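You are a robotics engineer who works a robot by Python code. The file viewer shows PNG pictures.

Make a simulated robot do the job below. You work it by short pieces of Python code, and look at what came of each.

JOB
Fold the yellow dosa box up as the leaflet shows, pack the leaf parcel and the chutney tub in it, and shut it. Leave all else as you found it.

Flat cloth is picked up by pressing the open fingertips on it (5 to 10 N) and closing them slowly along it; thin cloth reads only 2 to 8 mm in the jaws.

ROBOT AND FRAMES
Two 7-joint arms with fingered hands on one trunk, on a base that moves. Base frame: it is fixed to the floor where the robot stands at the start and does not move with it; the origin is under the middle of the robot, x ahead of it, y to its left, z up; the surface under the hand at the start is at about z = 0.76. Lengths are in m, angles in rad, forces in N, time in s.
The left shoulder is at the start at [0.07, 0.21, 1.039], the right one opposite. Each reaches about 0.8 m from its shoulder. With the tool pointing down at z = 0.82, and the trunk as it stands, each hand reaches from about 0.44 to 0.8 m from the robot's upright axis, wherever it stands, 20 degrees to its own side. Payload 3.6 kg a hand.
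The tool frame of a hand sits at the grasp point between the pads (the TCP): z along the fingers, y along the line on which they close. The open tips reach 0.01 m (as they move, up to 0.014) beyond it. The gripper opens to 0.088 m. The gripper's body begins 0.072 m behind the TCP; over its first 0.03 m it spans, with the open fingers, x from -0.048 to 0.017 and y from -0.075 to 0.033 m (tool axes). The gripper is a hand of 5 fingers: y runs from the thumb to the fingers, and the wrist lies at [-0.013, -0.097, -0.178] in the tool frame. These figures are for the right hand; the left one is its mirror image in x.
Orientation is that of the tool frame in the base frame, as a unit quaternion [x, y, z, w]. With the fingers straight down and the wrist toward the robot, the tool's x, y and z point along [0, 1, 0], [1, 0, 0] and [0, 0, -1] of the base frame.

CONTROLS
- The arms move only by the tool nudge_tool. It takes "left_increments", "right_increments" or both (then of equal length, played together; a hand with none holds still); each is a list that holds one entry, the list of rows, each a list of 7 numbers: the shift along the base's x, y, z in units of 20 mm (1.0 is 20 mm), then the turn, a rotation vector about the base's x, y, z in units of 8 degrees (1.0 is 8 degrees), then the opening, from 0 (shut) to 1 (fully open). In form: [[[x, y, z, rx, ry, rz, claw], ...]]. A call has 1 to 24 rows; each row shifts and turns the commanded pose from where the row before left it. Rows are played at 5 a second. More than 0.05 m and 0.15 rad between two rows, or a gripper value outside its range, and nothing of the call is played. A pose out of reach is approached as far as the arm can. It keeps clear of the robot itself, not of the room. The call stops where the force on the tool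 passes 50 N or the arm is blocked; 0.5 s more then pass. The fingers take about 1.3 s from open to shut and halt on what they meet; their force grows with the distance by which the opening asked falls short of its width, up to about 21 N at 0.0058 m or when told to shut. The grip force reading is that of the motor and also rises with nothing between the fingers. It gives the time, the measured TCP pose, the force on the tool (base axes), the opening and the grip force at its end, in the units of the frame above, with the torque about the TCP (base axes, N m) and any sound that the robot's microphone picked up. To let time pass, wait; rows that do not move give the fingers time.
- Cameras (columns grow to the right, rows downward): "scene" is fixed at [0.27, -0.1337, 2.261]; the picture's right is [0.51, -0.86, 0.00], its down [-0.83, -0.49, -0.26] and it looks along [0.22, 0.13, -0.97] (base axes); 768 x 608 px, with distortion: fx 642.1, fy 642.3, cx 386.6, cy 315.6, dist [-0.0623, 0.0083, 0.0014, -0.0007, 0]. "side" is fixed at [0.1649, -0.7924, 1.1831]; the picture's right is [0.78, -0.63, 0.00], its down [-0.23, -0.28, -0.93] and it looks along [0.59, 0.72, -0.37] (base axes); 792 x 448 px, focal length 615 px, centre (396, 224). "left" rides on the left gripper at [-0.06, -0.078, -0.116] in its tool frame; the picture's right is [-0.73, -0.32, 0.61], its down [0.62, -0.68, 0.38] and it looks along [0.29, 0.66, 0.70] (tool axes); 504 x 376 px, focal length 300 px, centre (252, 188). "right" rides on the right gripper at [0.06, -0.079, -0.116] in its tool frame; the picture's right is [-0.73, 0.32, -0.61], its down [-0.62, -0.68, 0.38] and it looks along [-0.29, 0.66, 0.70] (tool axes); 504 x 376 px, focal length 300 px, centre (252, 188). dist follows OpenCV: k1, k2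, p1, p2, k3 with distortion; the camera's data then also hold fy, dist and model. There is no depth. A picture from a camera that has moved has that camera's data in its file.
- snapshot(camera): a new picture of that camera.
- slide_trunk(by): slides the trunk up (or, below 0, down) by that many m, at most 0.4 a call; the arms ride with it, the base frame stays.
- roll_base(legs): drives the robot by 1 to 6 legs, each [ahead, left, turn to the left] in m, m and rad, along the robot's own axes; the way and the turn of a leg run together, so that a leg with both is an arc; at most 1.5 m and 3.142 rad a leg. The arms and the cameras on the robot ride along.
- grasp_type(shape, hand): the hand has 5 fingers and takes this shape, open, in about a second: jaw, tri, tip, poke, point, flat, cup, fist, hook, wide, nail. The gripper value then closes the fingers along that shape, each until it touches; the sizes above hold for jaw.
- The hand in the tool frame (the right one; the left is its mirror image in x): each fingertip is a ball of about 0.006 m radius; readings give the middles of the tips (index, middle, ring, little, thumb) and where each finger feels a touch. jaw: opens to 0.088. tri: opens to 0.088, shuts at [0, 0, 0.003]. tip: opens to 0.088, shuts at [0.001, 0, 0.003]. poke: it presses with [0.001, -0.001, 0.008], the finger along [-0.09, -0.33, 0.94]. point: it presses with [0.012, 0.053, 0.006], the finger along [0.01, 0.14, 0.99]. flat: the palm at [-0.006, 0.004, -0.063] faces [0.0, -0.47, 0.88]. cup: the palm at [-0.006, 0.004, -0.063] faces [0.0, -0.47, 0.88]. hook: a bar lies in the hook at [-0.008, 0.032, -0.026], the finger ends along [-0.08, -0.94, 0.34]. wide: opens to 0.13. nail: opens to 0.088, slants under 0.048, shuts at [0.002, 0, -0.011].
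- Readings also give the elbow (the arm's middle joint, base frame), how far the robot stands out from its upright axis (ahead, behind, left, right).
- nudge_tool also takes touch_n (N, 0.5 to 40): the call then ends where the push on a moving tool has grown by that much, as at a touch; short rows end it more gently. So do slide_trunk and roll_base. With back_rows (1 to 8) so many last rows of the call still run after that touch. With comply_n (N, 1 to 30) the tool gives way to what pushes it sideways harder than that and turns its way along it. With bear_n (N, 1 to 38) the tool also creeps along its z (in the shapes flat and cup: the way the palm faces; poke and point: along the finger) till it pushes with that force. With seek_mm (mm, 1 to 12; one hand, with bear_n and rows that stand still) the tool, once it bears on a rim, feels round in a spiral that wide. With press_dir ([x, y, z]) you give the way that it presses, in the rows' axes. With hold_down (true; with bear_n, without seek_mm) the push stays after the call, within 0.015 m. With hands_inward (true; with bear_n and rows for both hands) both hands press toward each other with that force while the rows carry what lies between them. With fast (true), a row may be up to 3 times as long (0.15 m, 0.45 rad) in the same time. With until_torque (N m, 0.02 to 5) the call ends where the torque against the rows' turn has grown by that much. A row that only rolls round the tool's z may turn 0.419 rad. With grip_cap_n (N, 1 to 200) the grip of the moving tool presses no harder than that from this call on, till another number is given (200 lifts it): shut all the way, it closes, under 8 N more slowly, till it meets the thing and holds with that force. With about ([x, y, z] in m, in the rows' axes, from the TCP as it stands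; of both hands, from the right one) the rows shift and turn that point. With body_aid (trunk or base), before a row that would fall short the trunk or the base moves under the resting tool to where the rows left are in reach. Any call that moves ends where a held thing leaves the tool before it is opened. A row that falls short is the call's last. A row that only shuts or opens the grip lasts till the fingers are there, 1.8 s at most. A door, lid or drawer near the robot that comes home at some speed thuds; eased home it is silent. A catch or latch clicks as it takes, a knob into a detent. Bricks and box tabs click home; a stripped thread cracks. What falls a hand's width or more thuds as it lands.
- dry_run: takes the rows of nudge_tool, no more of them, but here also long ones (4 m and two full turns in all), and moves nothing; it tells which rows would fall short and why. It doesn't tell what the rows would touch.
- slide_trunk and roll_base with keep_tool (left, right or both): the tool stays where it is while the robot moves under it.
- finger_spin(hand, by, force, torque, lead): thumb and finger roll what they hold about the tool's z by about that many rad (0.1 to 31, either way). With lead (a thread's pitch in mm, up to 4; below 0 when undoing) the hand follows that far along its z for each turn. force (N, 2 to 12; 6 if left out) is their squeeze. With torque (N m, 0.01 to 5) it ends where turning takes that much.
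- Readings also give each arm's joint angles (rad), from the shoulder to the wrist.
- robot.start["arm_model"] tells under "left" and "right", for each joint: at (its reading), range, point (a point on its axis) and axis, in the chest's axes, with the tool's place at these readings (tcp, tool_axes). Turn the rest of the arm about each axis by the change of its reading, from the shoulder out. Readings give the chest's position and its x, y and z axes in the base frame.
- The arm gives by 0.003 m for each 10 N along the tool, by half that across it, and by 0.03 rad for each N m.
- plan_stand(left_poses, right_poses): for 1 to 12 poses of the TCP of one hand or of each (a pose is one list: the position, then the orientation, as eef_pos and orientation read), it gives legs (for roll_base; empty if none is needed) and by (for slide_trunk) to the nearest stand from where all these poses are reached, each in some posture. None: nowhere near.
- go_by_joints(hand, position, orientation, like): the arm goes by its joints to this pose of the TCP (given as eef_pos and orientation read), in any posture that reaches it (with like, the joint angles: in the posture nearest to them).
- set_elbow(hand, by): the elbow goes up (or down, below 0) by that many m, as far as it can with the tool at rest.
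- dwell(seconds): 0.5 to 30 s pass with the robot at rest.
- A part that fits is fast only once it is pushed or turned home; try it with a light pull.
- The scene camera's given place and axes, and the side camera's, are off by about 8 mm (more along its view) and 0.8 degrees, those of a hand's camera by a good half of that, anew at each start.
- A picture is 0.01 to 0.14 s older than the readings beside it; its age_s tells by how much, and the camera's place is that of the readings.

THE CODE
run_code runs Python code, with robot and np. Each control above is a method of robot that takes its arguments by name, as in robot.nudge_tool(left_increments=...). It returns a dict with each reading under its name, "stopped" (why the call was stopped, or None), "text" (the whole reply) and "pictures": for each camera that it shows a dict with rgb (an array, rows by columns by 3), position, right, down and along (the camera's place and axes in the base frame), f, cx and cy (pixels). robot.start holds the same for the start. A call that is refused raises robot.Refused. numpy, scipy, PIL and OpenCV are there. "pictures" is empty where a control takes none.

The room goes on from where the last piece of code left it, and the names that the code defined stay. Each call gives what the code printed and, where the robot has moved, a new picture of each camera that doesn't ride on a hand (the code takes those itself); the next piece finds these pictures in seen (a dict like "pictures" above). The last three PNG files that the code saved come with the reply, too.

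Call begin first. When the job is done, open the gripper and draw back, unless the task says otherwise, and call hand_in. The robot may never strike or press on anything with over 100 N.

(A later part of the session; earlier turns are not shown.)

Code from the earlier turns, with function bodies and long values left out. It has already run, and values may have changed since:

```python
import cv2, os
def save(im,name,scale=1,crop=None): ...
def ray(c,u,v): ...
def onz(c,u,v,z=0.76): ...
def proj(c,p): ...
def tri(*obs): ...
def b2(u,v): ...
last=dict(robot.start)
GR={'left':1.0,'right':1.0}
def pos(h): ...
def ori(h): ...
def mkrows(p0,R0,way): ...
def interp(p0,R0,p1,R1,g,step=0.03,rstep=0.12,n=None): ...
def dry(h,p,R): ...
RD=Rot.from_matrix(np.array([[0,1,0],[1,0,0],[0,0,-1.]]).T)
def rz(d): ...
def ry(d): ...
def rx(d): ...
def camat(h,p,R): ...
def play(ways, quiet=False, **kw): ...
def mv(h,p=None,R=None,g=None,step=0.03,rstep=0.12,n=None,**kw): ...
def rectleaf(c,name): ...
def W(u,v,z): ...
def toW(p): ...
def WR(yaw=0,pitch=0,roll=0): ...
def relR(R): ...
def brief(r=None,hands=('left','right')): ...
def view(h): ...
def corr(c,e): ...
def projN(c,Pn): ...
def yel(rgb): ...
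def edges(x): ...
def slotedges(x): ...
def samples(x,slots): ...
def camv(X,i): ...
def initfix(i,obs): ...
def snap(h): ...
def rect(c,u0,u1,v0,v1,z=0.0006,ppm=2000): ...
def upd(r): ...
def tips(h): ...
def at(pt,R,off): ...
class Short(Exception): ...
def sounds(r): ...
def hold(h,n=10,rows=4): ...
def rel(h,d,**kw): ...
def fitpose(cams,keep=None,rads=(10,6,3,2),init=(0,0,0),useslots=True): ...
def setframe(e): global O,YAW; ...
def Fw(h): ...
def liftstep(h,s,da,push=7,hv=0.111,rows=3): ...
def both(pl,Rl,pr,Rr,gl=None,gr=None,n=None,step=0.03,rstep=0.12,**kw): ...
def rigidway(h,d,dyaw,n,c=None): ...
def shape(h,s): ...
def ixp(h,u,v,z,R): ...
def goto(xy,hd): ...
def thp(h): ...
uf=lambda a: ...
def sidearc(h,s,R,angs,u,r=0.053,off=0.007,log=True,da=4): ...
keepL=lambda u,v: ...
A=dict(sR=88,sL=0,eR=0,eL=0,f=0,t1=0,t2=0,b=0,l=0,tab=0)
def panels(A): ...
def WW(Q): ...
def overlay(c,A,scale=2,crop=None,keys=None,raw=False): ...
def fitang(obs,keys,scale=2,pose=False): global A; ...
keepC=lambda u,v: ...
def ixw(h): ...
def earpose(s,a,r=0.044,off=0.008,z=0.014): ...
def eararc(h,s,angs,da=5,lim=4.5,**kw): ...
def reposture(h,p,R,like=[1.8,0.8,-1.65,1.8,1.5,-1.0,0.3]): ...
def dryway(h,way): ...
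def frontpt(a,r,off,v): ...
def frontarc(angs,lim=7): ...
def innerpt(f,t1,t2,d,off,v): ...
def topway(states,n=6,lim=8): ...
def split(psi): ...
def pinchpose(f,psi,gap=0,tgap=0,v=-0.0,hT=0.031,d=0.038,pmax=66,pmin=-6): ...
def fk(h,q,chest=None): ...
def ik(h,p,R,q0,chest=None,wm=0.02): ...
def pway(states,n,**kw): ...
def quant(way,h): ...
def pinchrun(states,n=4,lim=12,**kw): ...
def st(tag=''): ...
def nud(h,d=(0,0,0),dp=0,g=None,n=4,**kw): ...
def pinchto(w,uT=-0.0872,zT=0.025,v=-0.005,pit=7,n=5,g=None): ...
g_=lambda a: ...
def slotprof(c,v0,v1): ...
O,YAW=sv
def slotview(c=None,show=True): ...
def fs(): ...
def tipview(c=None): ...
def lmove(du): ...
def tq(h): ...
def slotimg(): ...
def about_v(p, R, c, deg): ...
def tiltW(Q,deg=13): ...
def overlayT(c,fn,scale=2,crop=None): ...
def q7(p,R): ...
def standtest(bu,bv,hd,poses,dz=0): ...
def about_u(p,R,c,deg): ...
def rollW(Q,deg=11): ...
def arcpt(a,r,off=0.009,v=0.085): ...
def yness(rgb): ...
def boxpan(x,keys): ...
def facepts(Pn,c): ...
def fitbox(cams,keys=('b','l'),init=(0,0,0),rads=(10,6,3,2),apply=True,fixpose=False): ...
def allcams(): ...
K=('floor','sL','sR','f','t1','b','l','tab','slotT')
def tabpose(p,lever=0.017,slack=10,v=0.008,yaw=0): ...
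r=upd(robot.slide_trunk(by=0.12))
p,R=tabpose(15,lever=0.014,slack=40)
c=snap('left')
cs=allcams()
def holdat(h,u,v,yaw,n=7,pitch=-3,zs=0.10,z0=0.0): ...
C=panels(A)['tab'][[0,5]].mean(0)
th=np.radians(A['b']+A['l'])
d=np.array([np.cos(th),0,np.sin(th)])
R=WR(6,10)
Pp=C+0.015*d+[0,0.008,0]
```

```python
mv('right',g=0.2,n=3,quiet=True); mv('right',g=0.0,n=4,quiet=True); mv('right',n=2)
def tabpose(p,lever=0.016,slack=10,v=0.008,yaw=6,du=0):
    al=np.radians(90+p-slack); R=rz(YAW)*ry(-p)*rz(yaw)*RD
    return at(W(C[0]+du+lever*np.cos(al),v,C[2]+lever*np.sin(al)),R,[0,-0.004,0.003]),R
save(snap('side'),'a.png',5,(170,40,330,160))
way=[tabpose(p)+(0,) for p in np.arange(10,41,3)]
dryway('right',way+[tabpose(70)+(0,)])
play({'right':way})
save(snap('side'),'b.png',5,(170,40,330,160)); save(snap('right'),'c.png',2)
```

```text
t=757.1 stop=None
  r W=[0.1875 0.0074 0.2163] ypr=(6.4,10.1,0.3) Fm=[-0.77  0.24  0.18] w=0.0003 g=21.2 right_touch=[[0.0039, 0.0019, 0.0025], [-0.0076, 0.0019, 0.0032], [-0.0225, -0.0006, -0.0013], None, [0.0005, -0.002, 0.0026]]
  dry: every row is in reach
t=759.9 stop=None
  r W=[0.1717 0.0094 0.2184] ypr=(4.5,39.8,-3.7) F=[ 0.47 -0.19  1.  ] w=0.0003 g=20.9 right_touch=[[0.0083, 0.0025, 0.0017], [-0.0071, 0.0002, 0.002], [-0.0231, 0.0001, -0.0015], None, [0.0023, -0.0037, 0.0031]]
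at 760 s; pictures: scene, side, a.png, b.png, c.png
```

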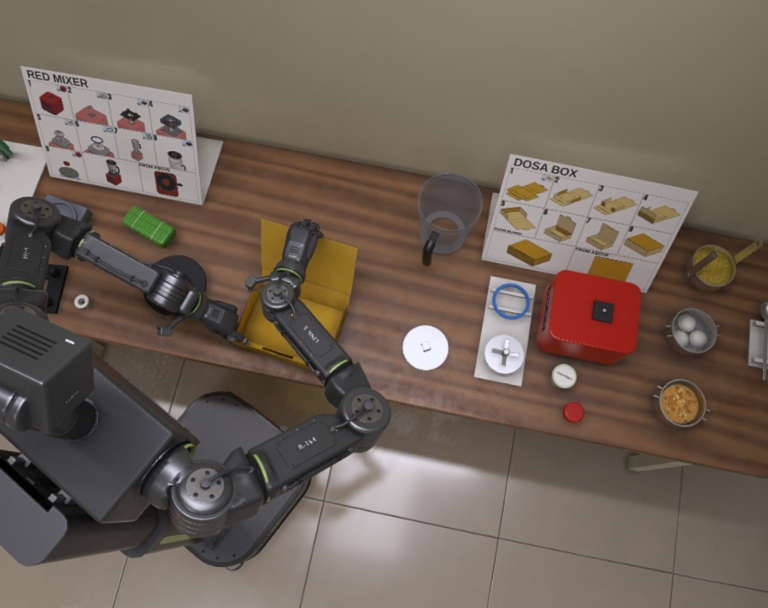

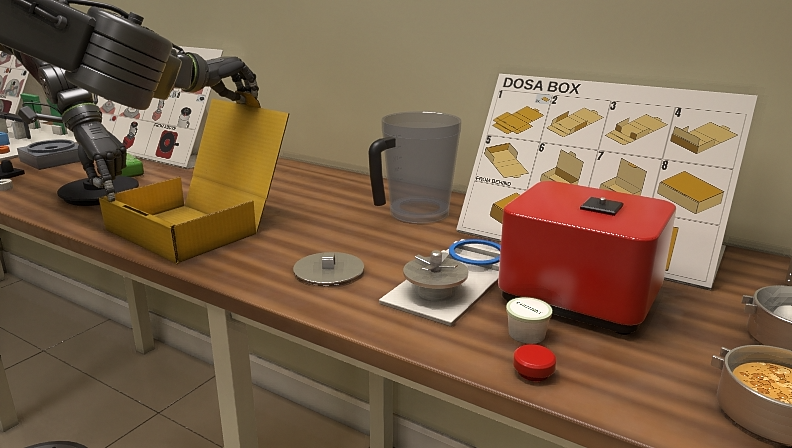

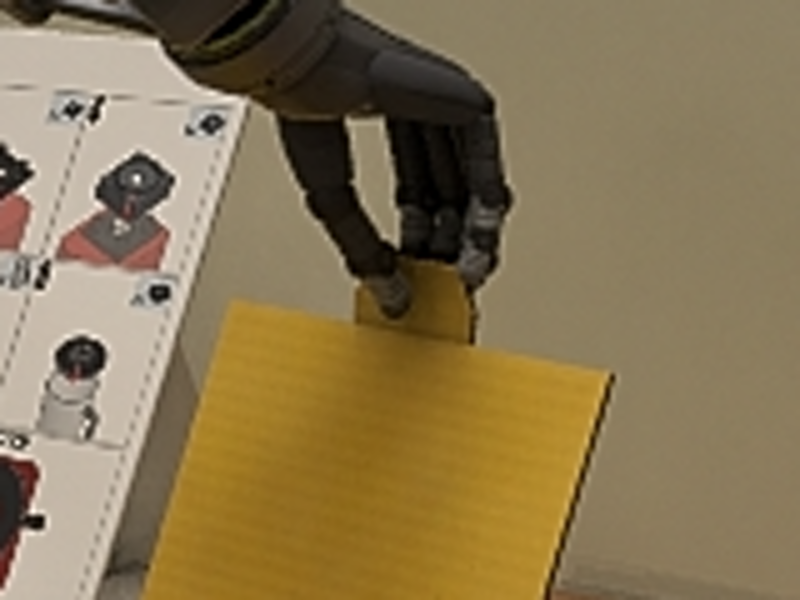

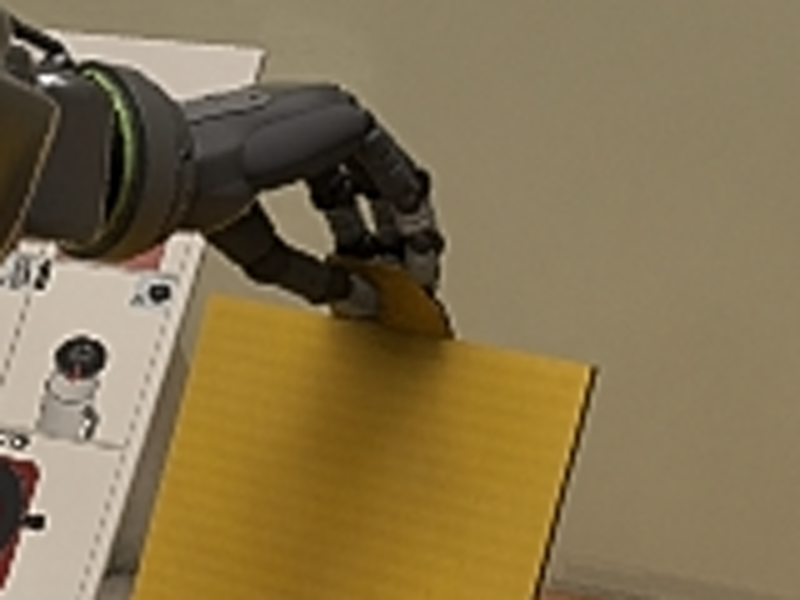

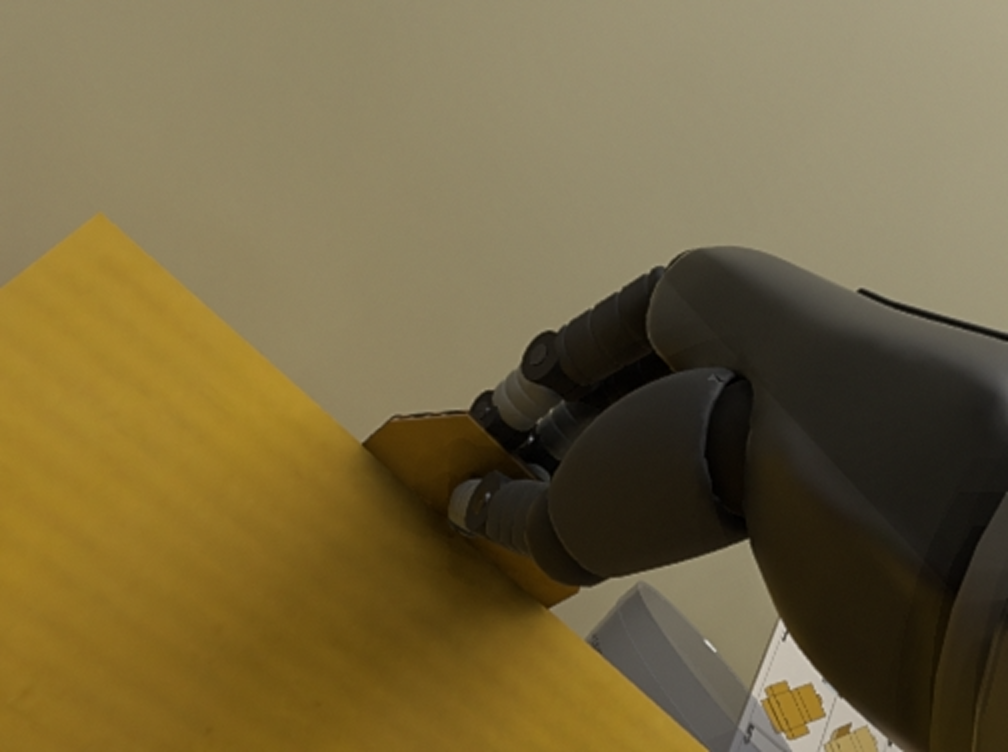

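```python
way=[tabpose(p)+(0,) for p in np.arange(43,71,3)]
play({'right':way})
cs=allcams()
A.update(tab=85); fitbox(cs,('b','l'),rads=(6,3,2))
save(overlay(cs[2],A,5,(170,40,330,160),keys=K),'b.png'); save(overlay(cs[1],A,keys=K),'c.png'); print(last['right_joint angles'],Fw('left'))
```

```text
t=762.5 stop=None
  r W=[0.1618 0.0069 0.2138] ypr=(2.0,70.0,-5.7) F=[ 1.09 -1.22  2.4 ] w=0.0003 g=20.7 right_touch=[[0.0064, 0.0007, 0.0019], [-0.0099, -0.0003, 0.0019], [-0.0232, -0.0007, -0.0016], None, [-0.0008, -0.0035, 0.0036]]
fitbox [1.6 0.2 0.2] {'b': np.float64(61.0), 'l': np.float64(4.8)} [92, 24, 117, 87] 0.5
frame [0.5191 0.2428 0.76  ] 10.930102195607104
[0.848, 0.408, -1.576, 1.578, -1.222, -1.037, 1.99] [ 0.4909 -0.0948  5.8   ]
at 763 s; pictures: scene, side, b.png, c.png
```

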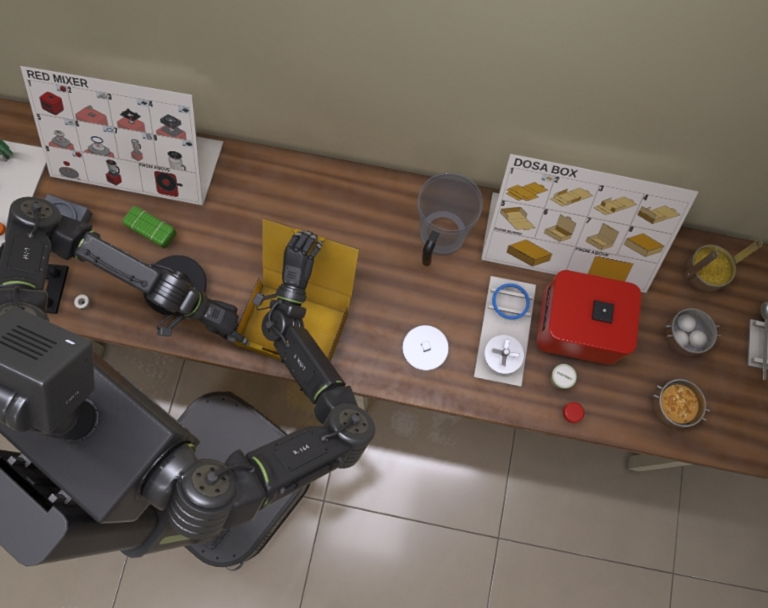

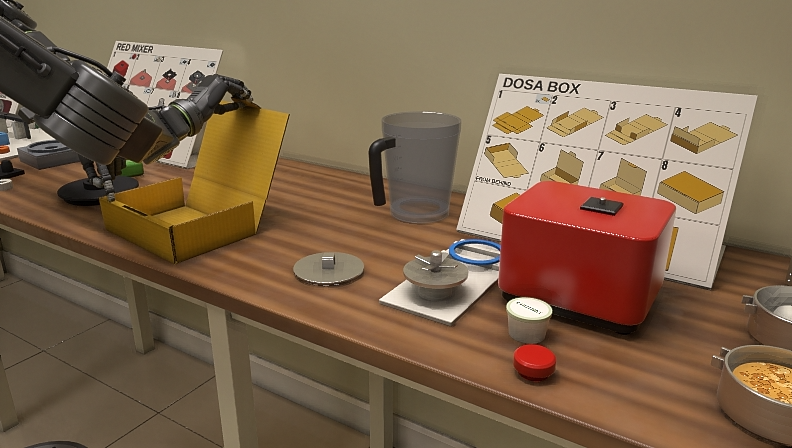

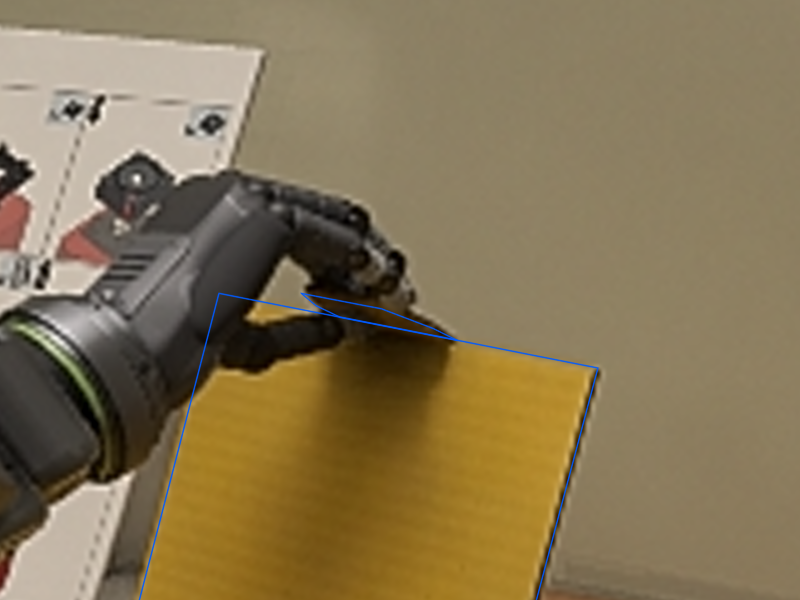

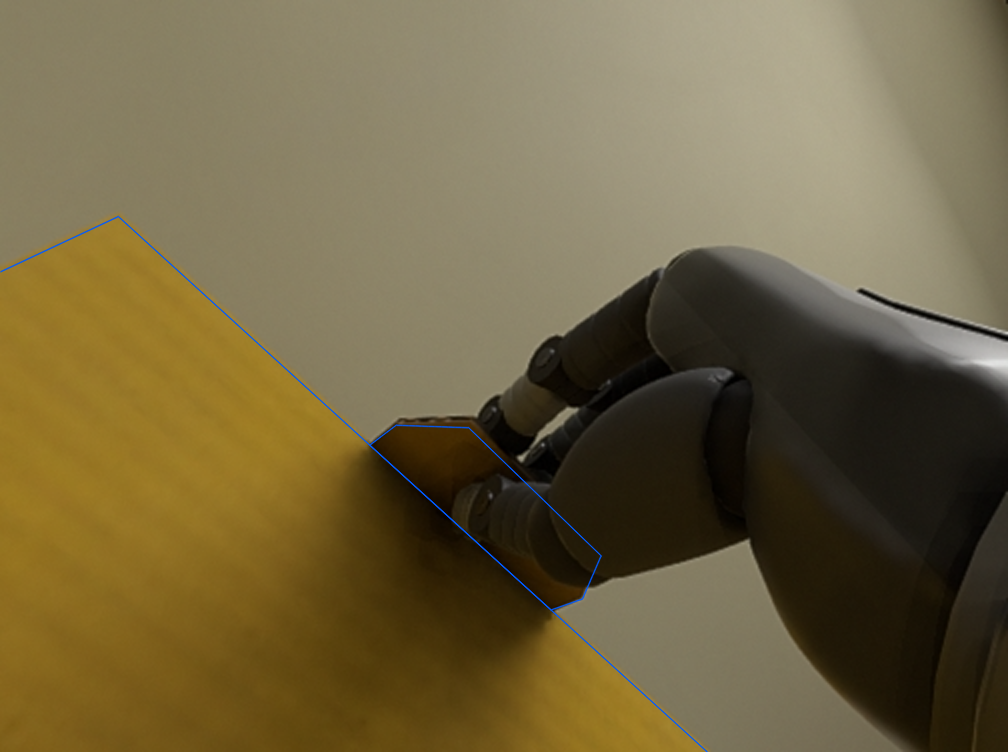

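```python
def ftip(): return np.array(tips('right'))[:2].mean(0)
F0=ftip(); print(F0, tips('right'))
R=ori('right'); p0=pos('right').copy()
way=[(p0+R.apply([0,-dy,0]),R,g) for g,dy in((0.06,0.0005),(0.1,0.002),(0.14,0.004),(0.18,0.006),(0.22,0.008),(0.26,0.010),(0.3,0.012),(0.34,0.014),(0.38,0.016))]
play({'right':way+[way[-1]]*2})
print(ftip()-F0, tips('right'))
A['tab']=85
save(overlay(snap('side'),A,5,(170,40,330,160),keys=K),'b.png'); save(overlay(snap('right'),A,keys=K),'c.png')
```

```text
[0.1641 0.0044 0.216 ] [[ 0.1642  0.0125  0.2161]
 [ 0.164  -0.0038  0.2158]
 [ 0.1622 -0.0172  0.2188]
 [ 0.152  -0.0305  0.2228]
 [ 0.1602  0.0054  0.207 ]]
t=766.2 stop=None
  r W=[0.1563 0.0054 0.1986] ypr=(1.7,70.0,-5.6) Fm=[0.72 0.33 1.55] w=0.0313 g=0.0 right_touch=[[0.0045, 0.0192, 0.0013], [-0.0087, 0.017, 0.001], None, None, None]
[0.0032 0.0009 0.0028] [[ 0.1665  0.0126  0.2187]
 [ 0.168  -0.0021  0.2189]
 [ 0.1648 -0.0148  0.2218]
 [ 0.155  -0.0281  0.2257]
 [ 0.1526  0.0048  0.1855]]
at 766 s; pictures: scene, side, b.png, c.png
```

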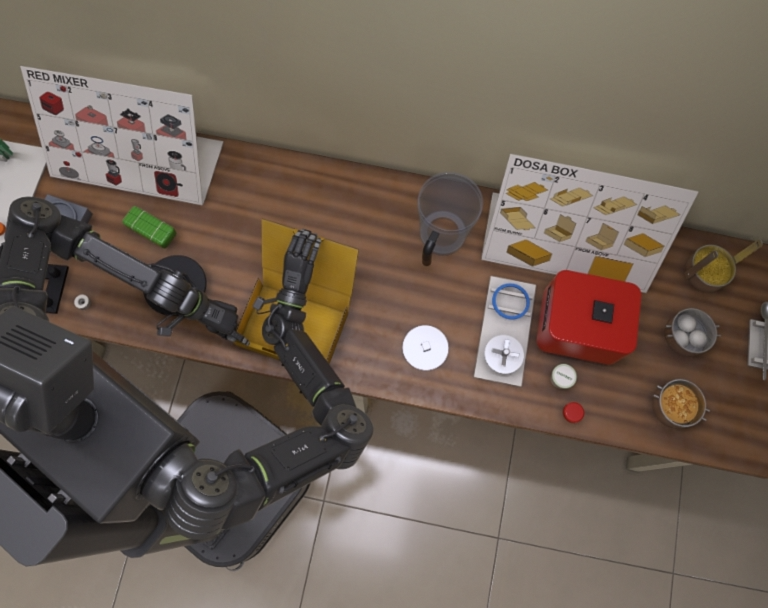

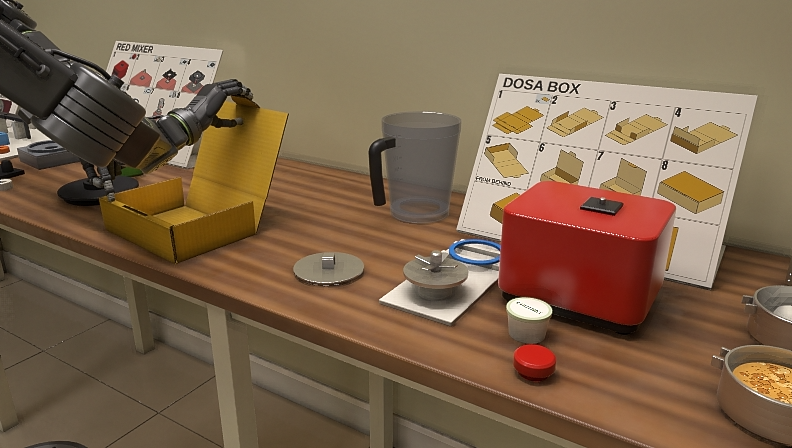

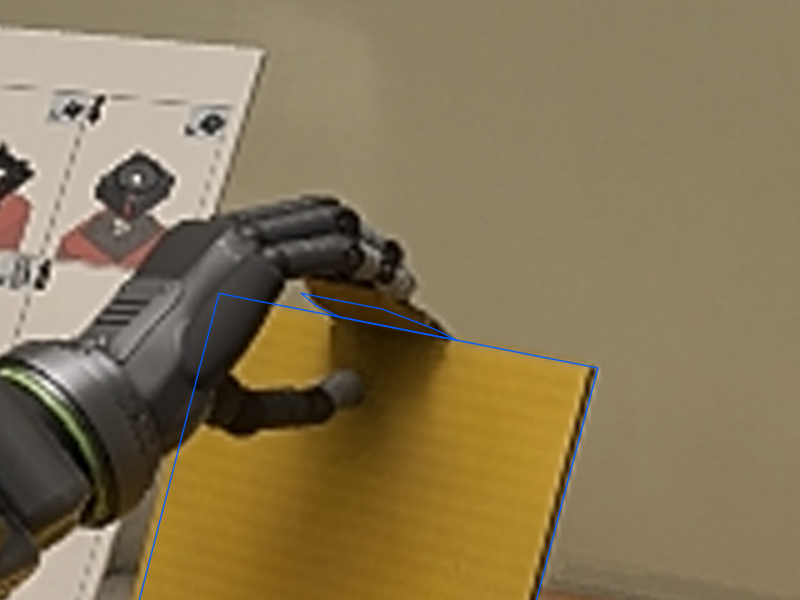

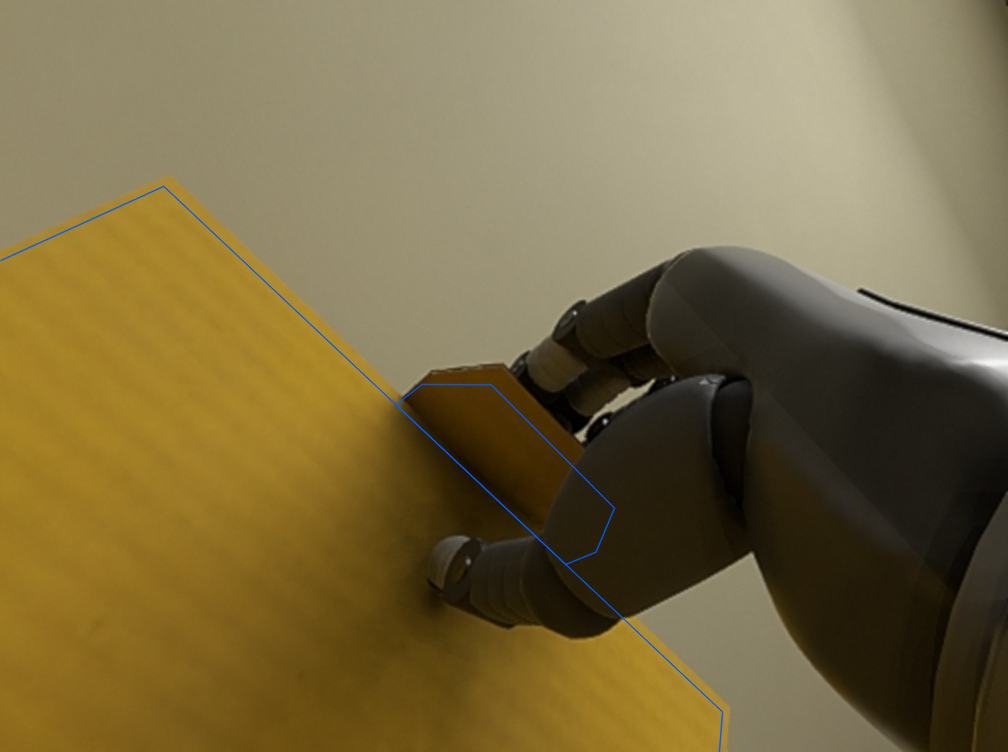

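```python
th=np.radians(A['b']+A['l']); d=np.array([np.cos(th),0,np.sin(th)]); nin=np.array([-np.sin(th),0,np.cos(th)])
nud('right',-0.010*d+0.002*nin,dp=-3,n=6); brief(); print(ftip())
def tablook(phis):
    c=snap('right'); s=snap('side'); a=A.copy(); 
    im=overlay(c,A,keys=('l',)); im2=overlay(s,A,5,keys=('l',))
    for ph in phis:
        a['tab']=ph; P=WW(panels(a)['tab'][[2,3]])
        for cc,ii,sc in((c,im,2),(s,im2,5)):
            for q in projN(cc,P): cv2.circle(ii,tuple(int(round((x+.5)*sc-.5)) for x in q),2,(255,0,0) if ph%30==0 else (0,0,255),-1)
    save(im,'c.png'); save(im2[200:800,850:1650],'b.png')
tablook(range(60,151,10))
```

```text
t=768.5 stop=None
  l W=[-0.0689  0.1288  0.0712] ypr=(-88.1,-2.3,0.1) Fm=[ 0.3  -0.69  5.61] w=0.0805 g=0.0 left_touch=[[-0.0096, 0.0574, 0.0041], None, None, None, None]
  r W=[0.1502 0.0044 0.1912] ypr=(2.0,67.2,-5.4) Fm=[1.3  0.24 4.04] w=0.0327 g=0.0 right_touch=[[0.0047, 0.0186, 0.0049], [-0.0085, 0.0176, 0.0046], None, None, None]
[0.1624 0.0042 0.2108]
at 768 s; pictures: scene, side, c.png, b.png
```

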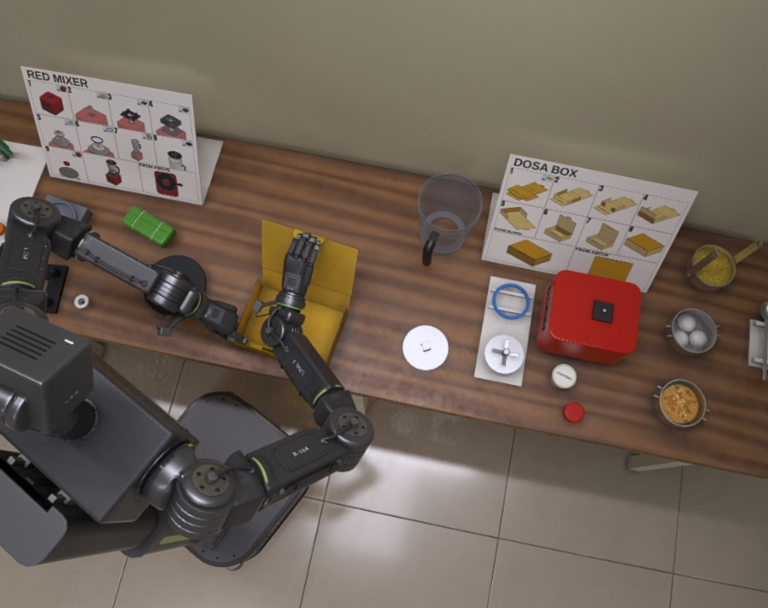

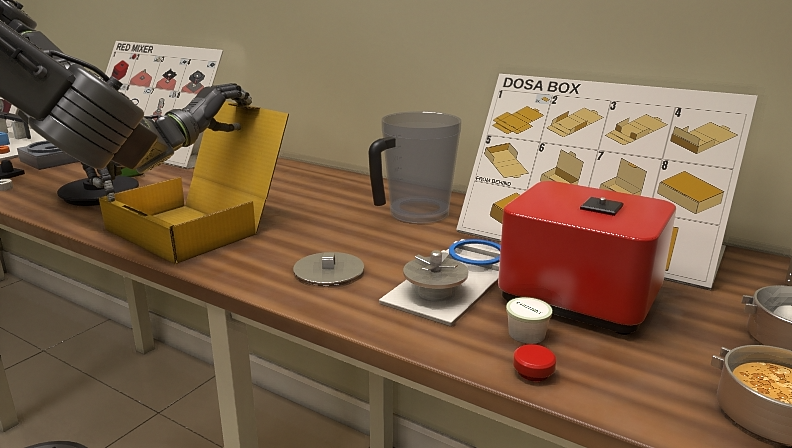

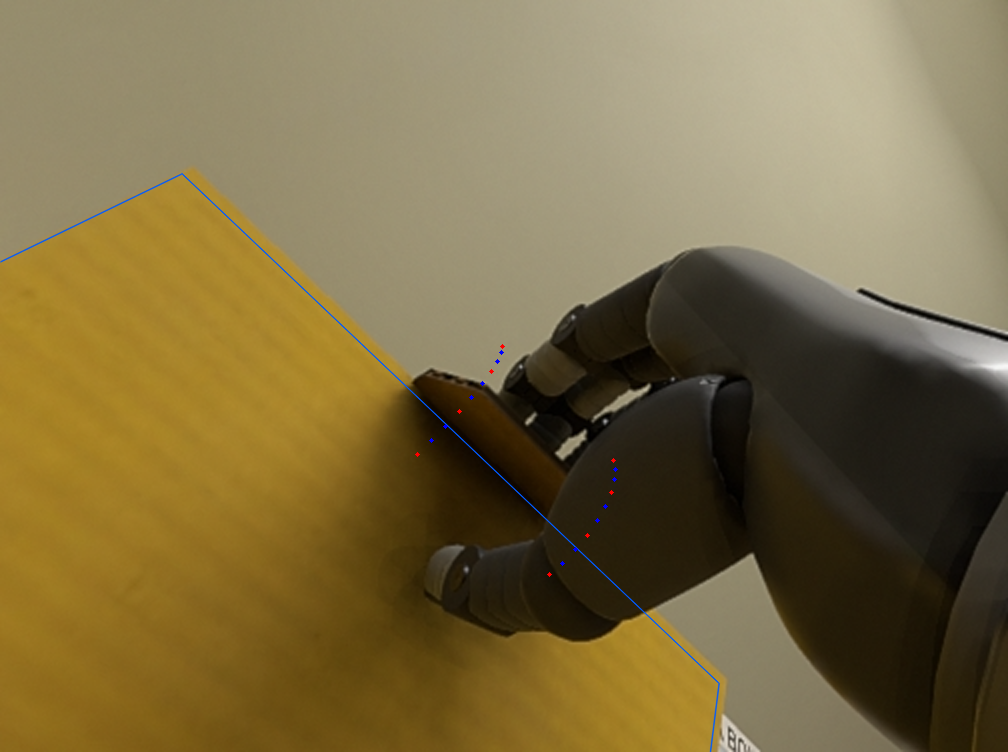

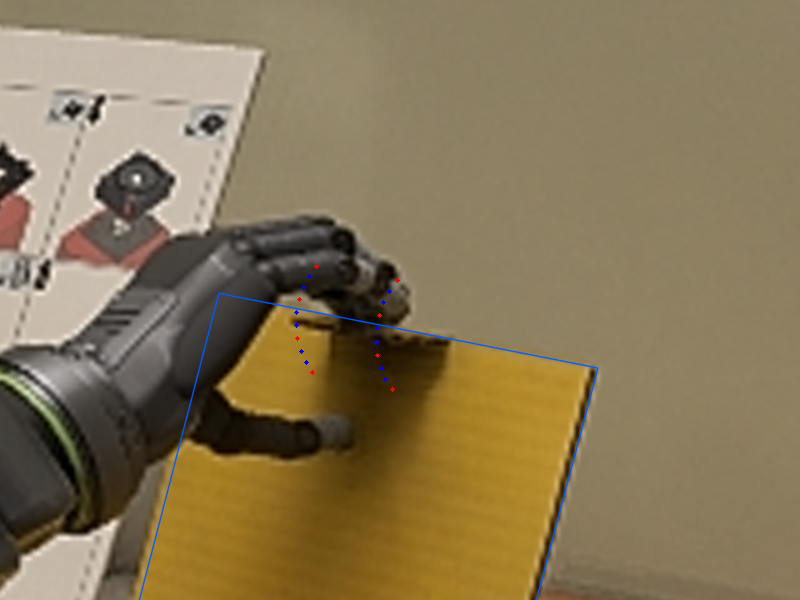

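```python
nud('right',-0.0045*d+0.001*nin,dp=3,n=5); brief(); print(ftip())
cs=allcams(); A['tab']=120; fitbox(cs,('b','l'),rads=(4,2))
tablook(range(60,151,10))
```

```text
t=770.7 stop=None
  l W=[-0.0687  0.129   0.0712] ypr=(-87.9,-2.1,0.0) Fm=[0.36 0.18 6.05] w=0.0000 g=0.0 left_touch=[[-0.0098, 0.0567, 0.0038], None, None, None, None]
  r W=[0.1484 0.0068 0.1871] ypr=(1.6,70.0,-5.3) Fm=[ 1.52 -0.17  3.6 ] w=0.0329 g=0.0 right_touch=[[0.0054, 0.0167, 0.0052], None, None, None, None]
[0.1591 0.0059 0.2062]
fitbox [ 0.1  1.  -0.2] {'b': np.float64(59.6), 'l': np.float64(4.8)} [86, 26, 116, 89] 0.51
frame [0.519  0.2438 0.76  ] 10.753600781446908
at 771 s; pictures: scene, side, c.png, b.png
```

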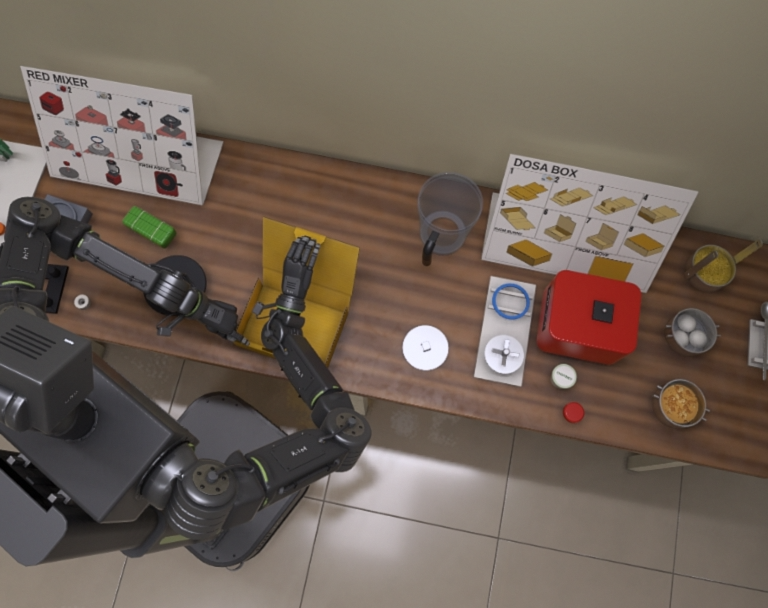

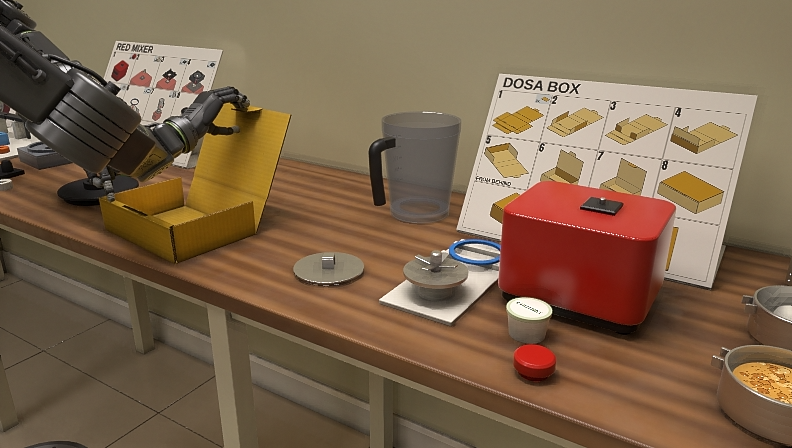

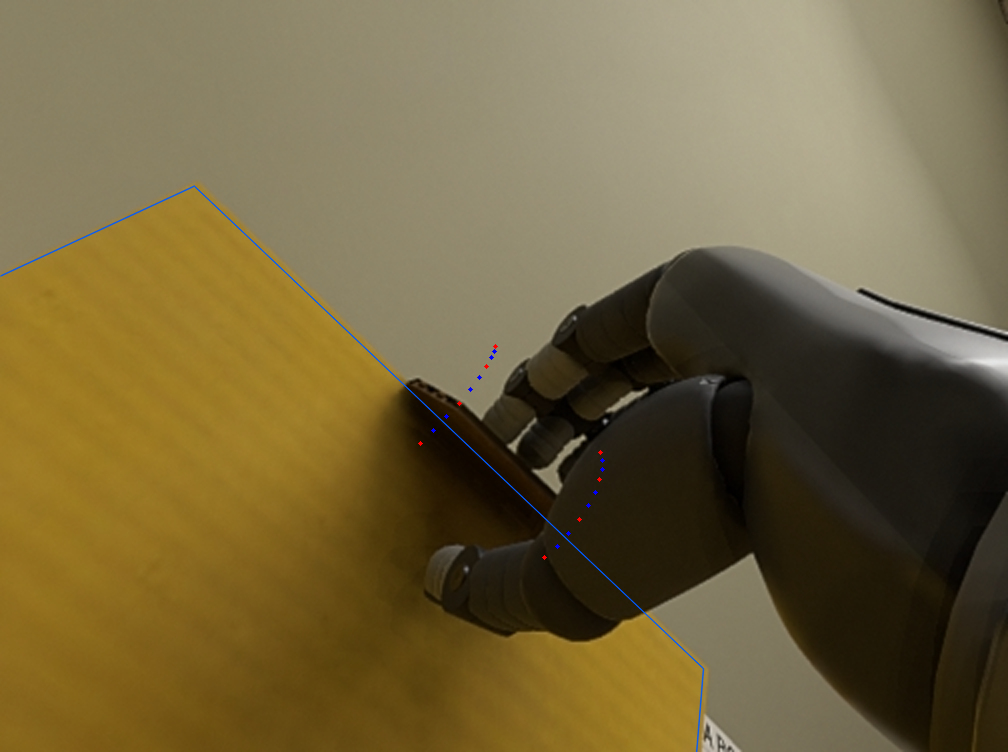

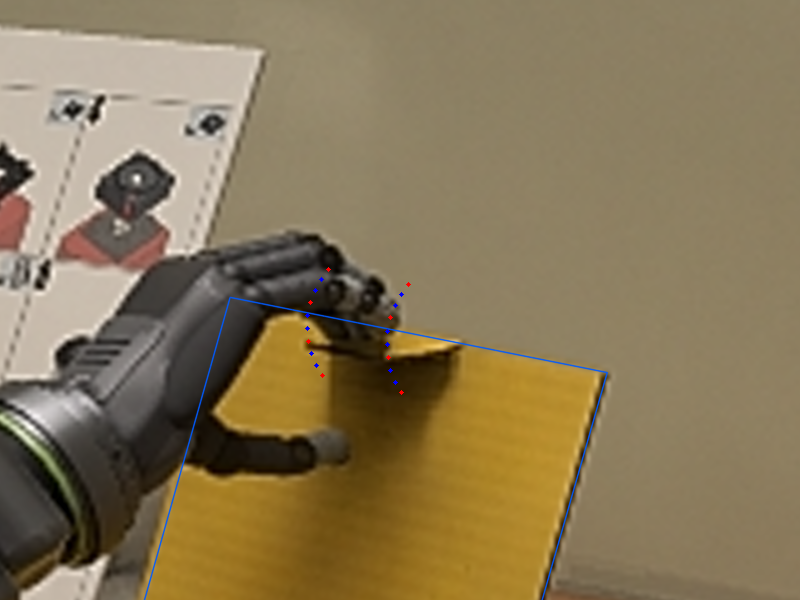

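```python
nud('right',0.016*d,n=6); brief()
cs=allcams(); A['tab']=94; fitbox(cs,('b','l'),rads=(4,2))
tablook(range(60,151,10))
```

```text
t=773.0 stop=None
  l W=[-0.0695  0.1278  0.0709] ypr=(-88.0,-2.1,0.0) Fm=[0.31 0.99 6.33] w=0.0000 g=0.1 left_touch=[[-0.0088, 0.0566, 0.0045], None, None, None, None]
  r W=[0.1528 0.0034 0.2007] ypr=(1.6,70.2,-5.4) Fm=[0.1  0.02 0.07] w=0.0330 g=0.1
fitbox [0.  0.1 0.1] {'b': np.float64(59.1), 'l': np.float64(4.6)} [89, 24, 117, 82] 0.48
frame [0.519  0.2439 0.76  ] 10.869193576652265
at 773 s; pictures: scene, side, c.png, b.png
```

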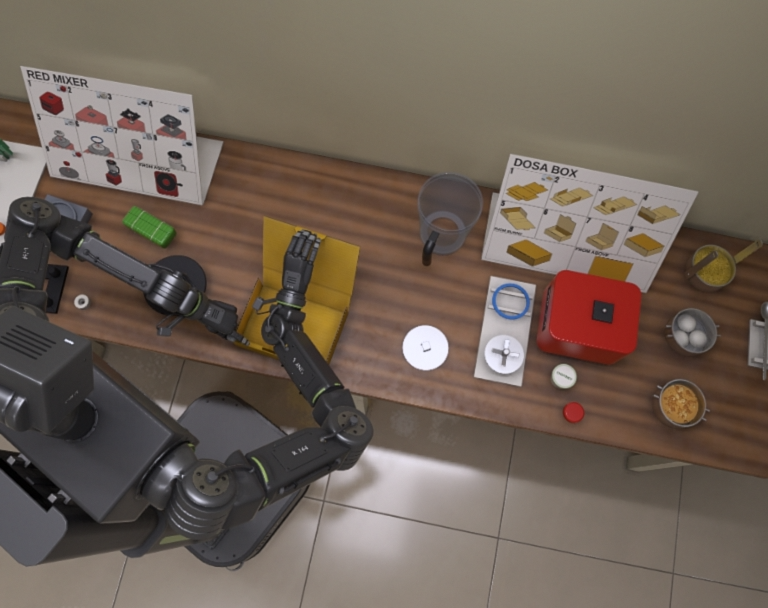

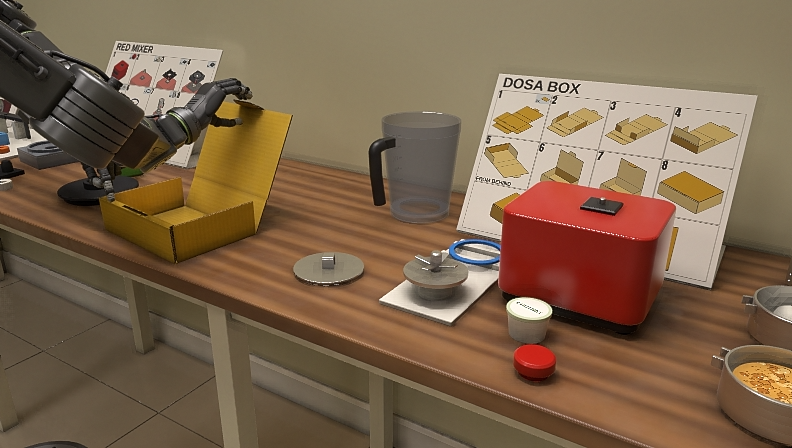

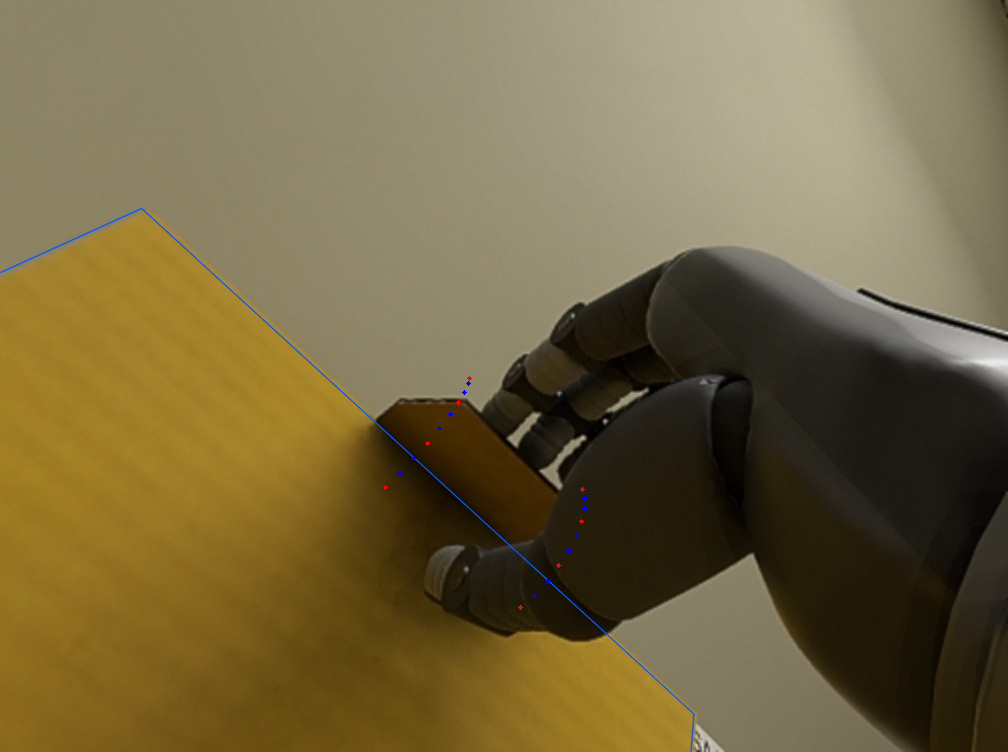

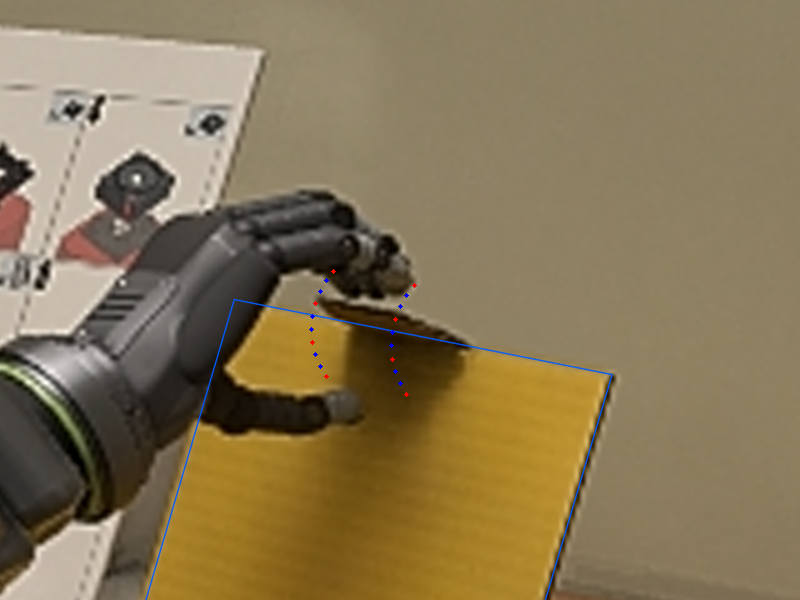

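```python
def lidcoord():
    Cc=panels(A)['tab'][[0,5]].mean(0); th=np.radians(A['b']+A['l']); d=np.array([np.cos(th),0,np.sin(th)]); nin=np.array([-np.sin(th),0,np.cos(th)])
    f=ftip()-Cc; return f@nin,f@d,d,nin
n_,a_,d,nin=lidcoord(); print(n_,a_)
nud('right',(0.0145-n_)*nin,n=4); print(lidcoord()[:2])
n_,a_,d,nin=lidcoord()
nud('right',(-0.0045-a_)*d+0.004*nin,dp=4,n=10); brief()
cs=allcams(); A['tab']=125; fitbox(cs,('b','l'),rads=(4,2)); print(lidcoord()[:2])
tablook(range(60,151,10))
```

```text
0.028296807863827544 0.011439943422982015
(np.float64(0.013194997771438965), np.float64(0.012096433044058446))
t=777.6 stop=None
  l W=[-0.0693  0.128   0.071 ] ypr=(-88.0,-2.2,0.1) Fm=[-0.06 -0.9   5.97] w=0.0806 g=0.0 left_touch=[[-0.0092, 0.057, 0.0034], None, None, None, None]
  r W=[0.1532 0.0039 0.1815] ypr=(1.5,73.7,-5.4) Fm=[ 0.81 -0.01  2.51] w=0.0325 g=0.1 right_touch=[[0.0062, 0.0175, 0.0056], None, None, None, None]
fitbox [ 0.4 -0.9  0.2] {'b': np.float64(57.9), 'l': np.float64(3.8)} [75, 23, 116, 96] 0.4
frame [0.5196 0.2431 0.76  ] 11.033902880353159
(np.float64(0.027519232477435693), np.float64(-0.006552042715691337))
at 778 s; pictures: scene, side, c.png, b.png
```

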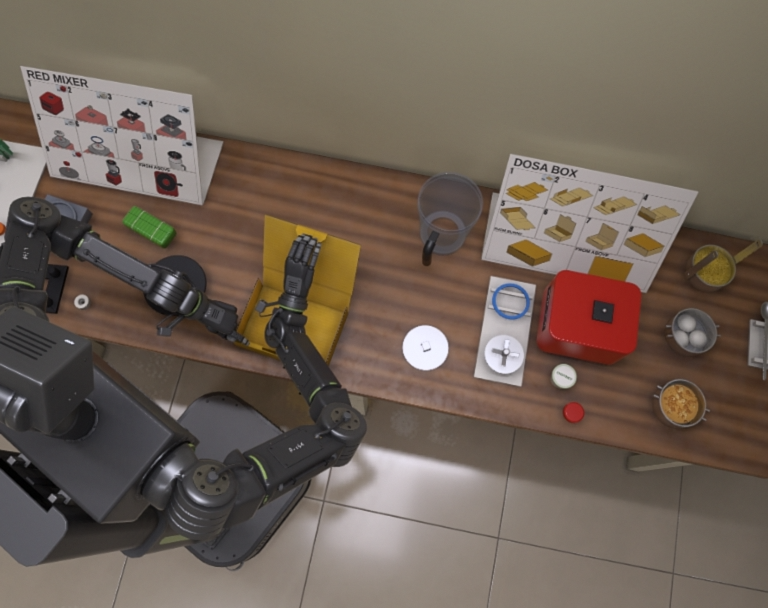

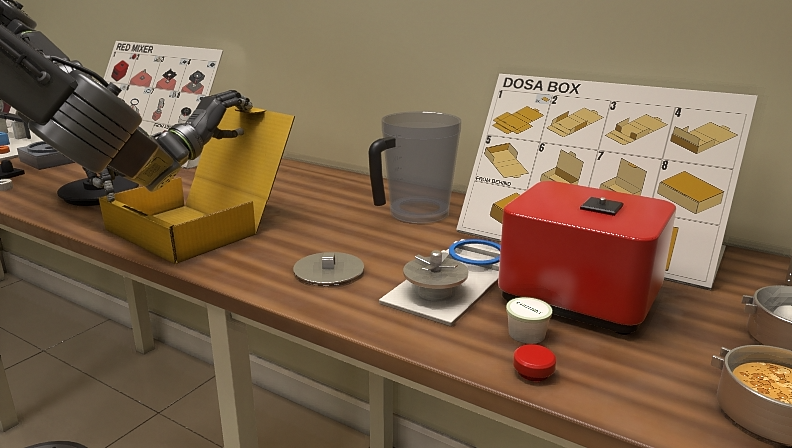

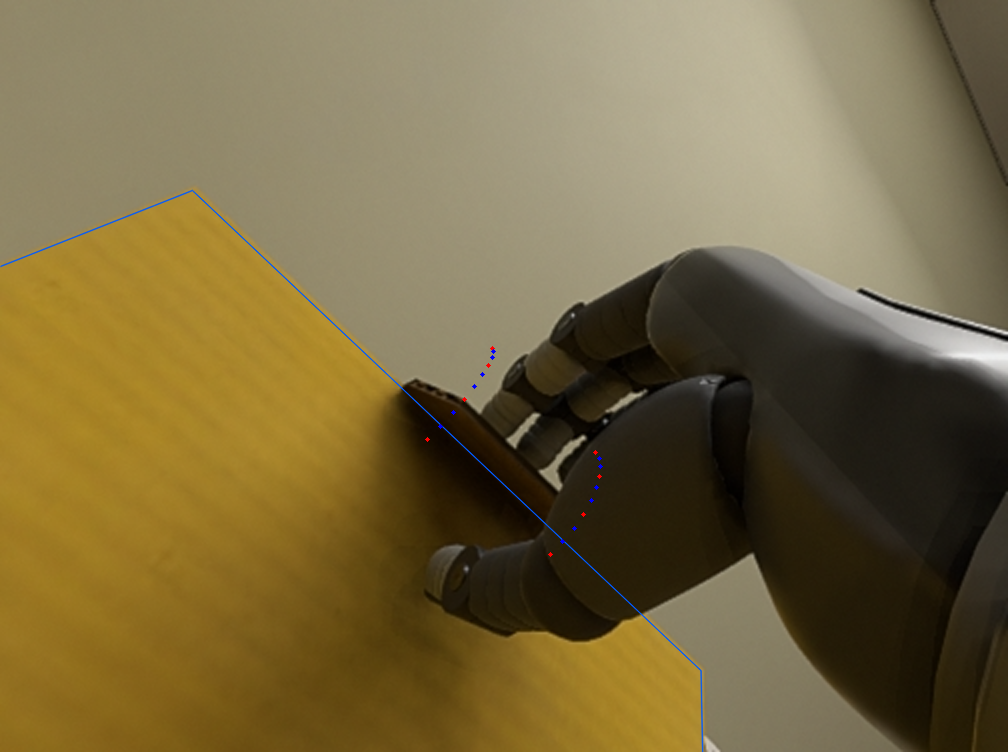

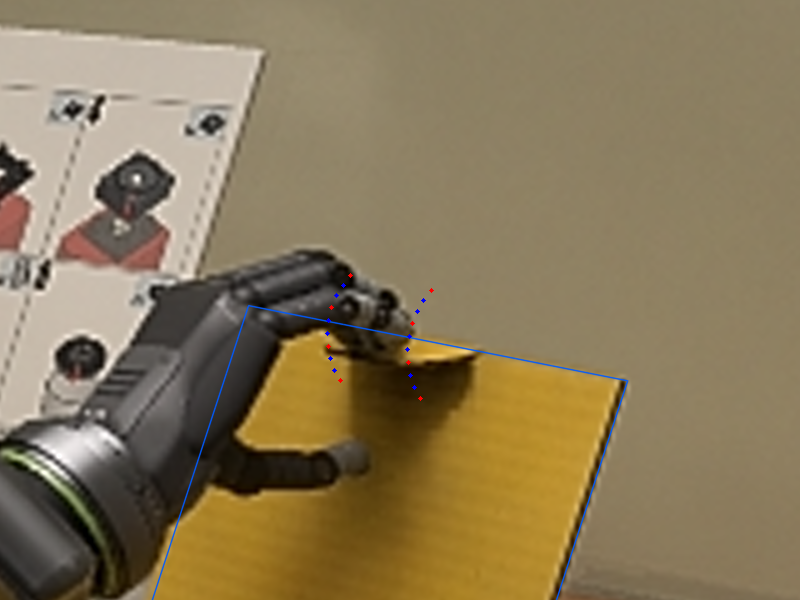

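```python
nud('right',0.018*d,dp=-8,n=6)
cs=allcams(); A['tab']=88; fitbox(cs,('b','l'),rads=(4,2))
n_,a_,d,nin=lidcoord(); print(n_,a_)
nud('right',(0.012-n_)*nin,n=4); n_,a_,d,nin=lidcoord(); print(n_,a_)
nud('right',(0.001-a_)*d,n=6); print(lidcoord()[:2],Fw('right'))
# lean the lid back along its arc
f0=ftip(); c0=np.array([0.0805+0.02*np.cos(np.radians(A['b'])),0,0.02*np.sin(np.radians(A['b']))]); R=ori('right'); off=R.inv().apply(WW(f0)-pos('right'))
way=[]
for t in np.linspace(0,1,11)[1:]:
    Q=ry(10*t); f=c0+Q.apply(f0-c0-0.0035*t*d); way.append((at(WW(f),R,off),R,GR['right']))
play({'right':way+[way[-1]]*2})
cs=allcams(); A['tab']=125; A['b']-=6; A['l']-=4; fitbox(cs,('b','l'),rads=(10,6,3,2)); print(lidcoord()[:2])
tablook(range(60,151,10))
```

```text
fitbox [-0.1 -0.  -0.3] {'b': np.float64(57.9), 'l': np.float64(3.4)} [87, 27, 131, 95] 0.59
frame [0.5195 0.2431 0.76  ] 10.781394833997288
0.025506496307760695 0.013888819693121087
0.01141424792982238 0.013725171111823907
(np.float64(0.011043602152851726), np.float64(0.00045915556534151095)) [ 1.1526 -0.362   2.23  ]
t=786.1 stop=None
  r W=[0.1963 0.0054 0.1594] ypr=(2.2,66.1,-5.4) Fm=[0.7  0.41 1.14] w=0.0335 g=0.1 right_touch=[[0.0053, 0.0182, 0.0041], None, None, None, None]
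fitbox [0.3 0.2 0.3] {'b': np.float64(46.2), 'l': np.float64(2.6)} [79, 23, 109, 103] 0.57
frame [0.5197 0.2433 0.76  ] 11.129576979610174
(np.float64(0.02415911817096523), np.float64(-0.0051087664729797455))
at 786 s; pictures: scene, side, c.png, b.png
```

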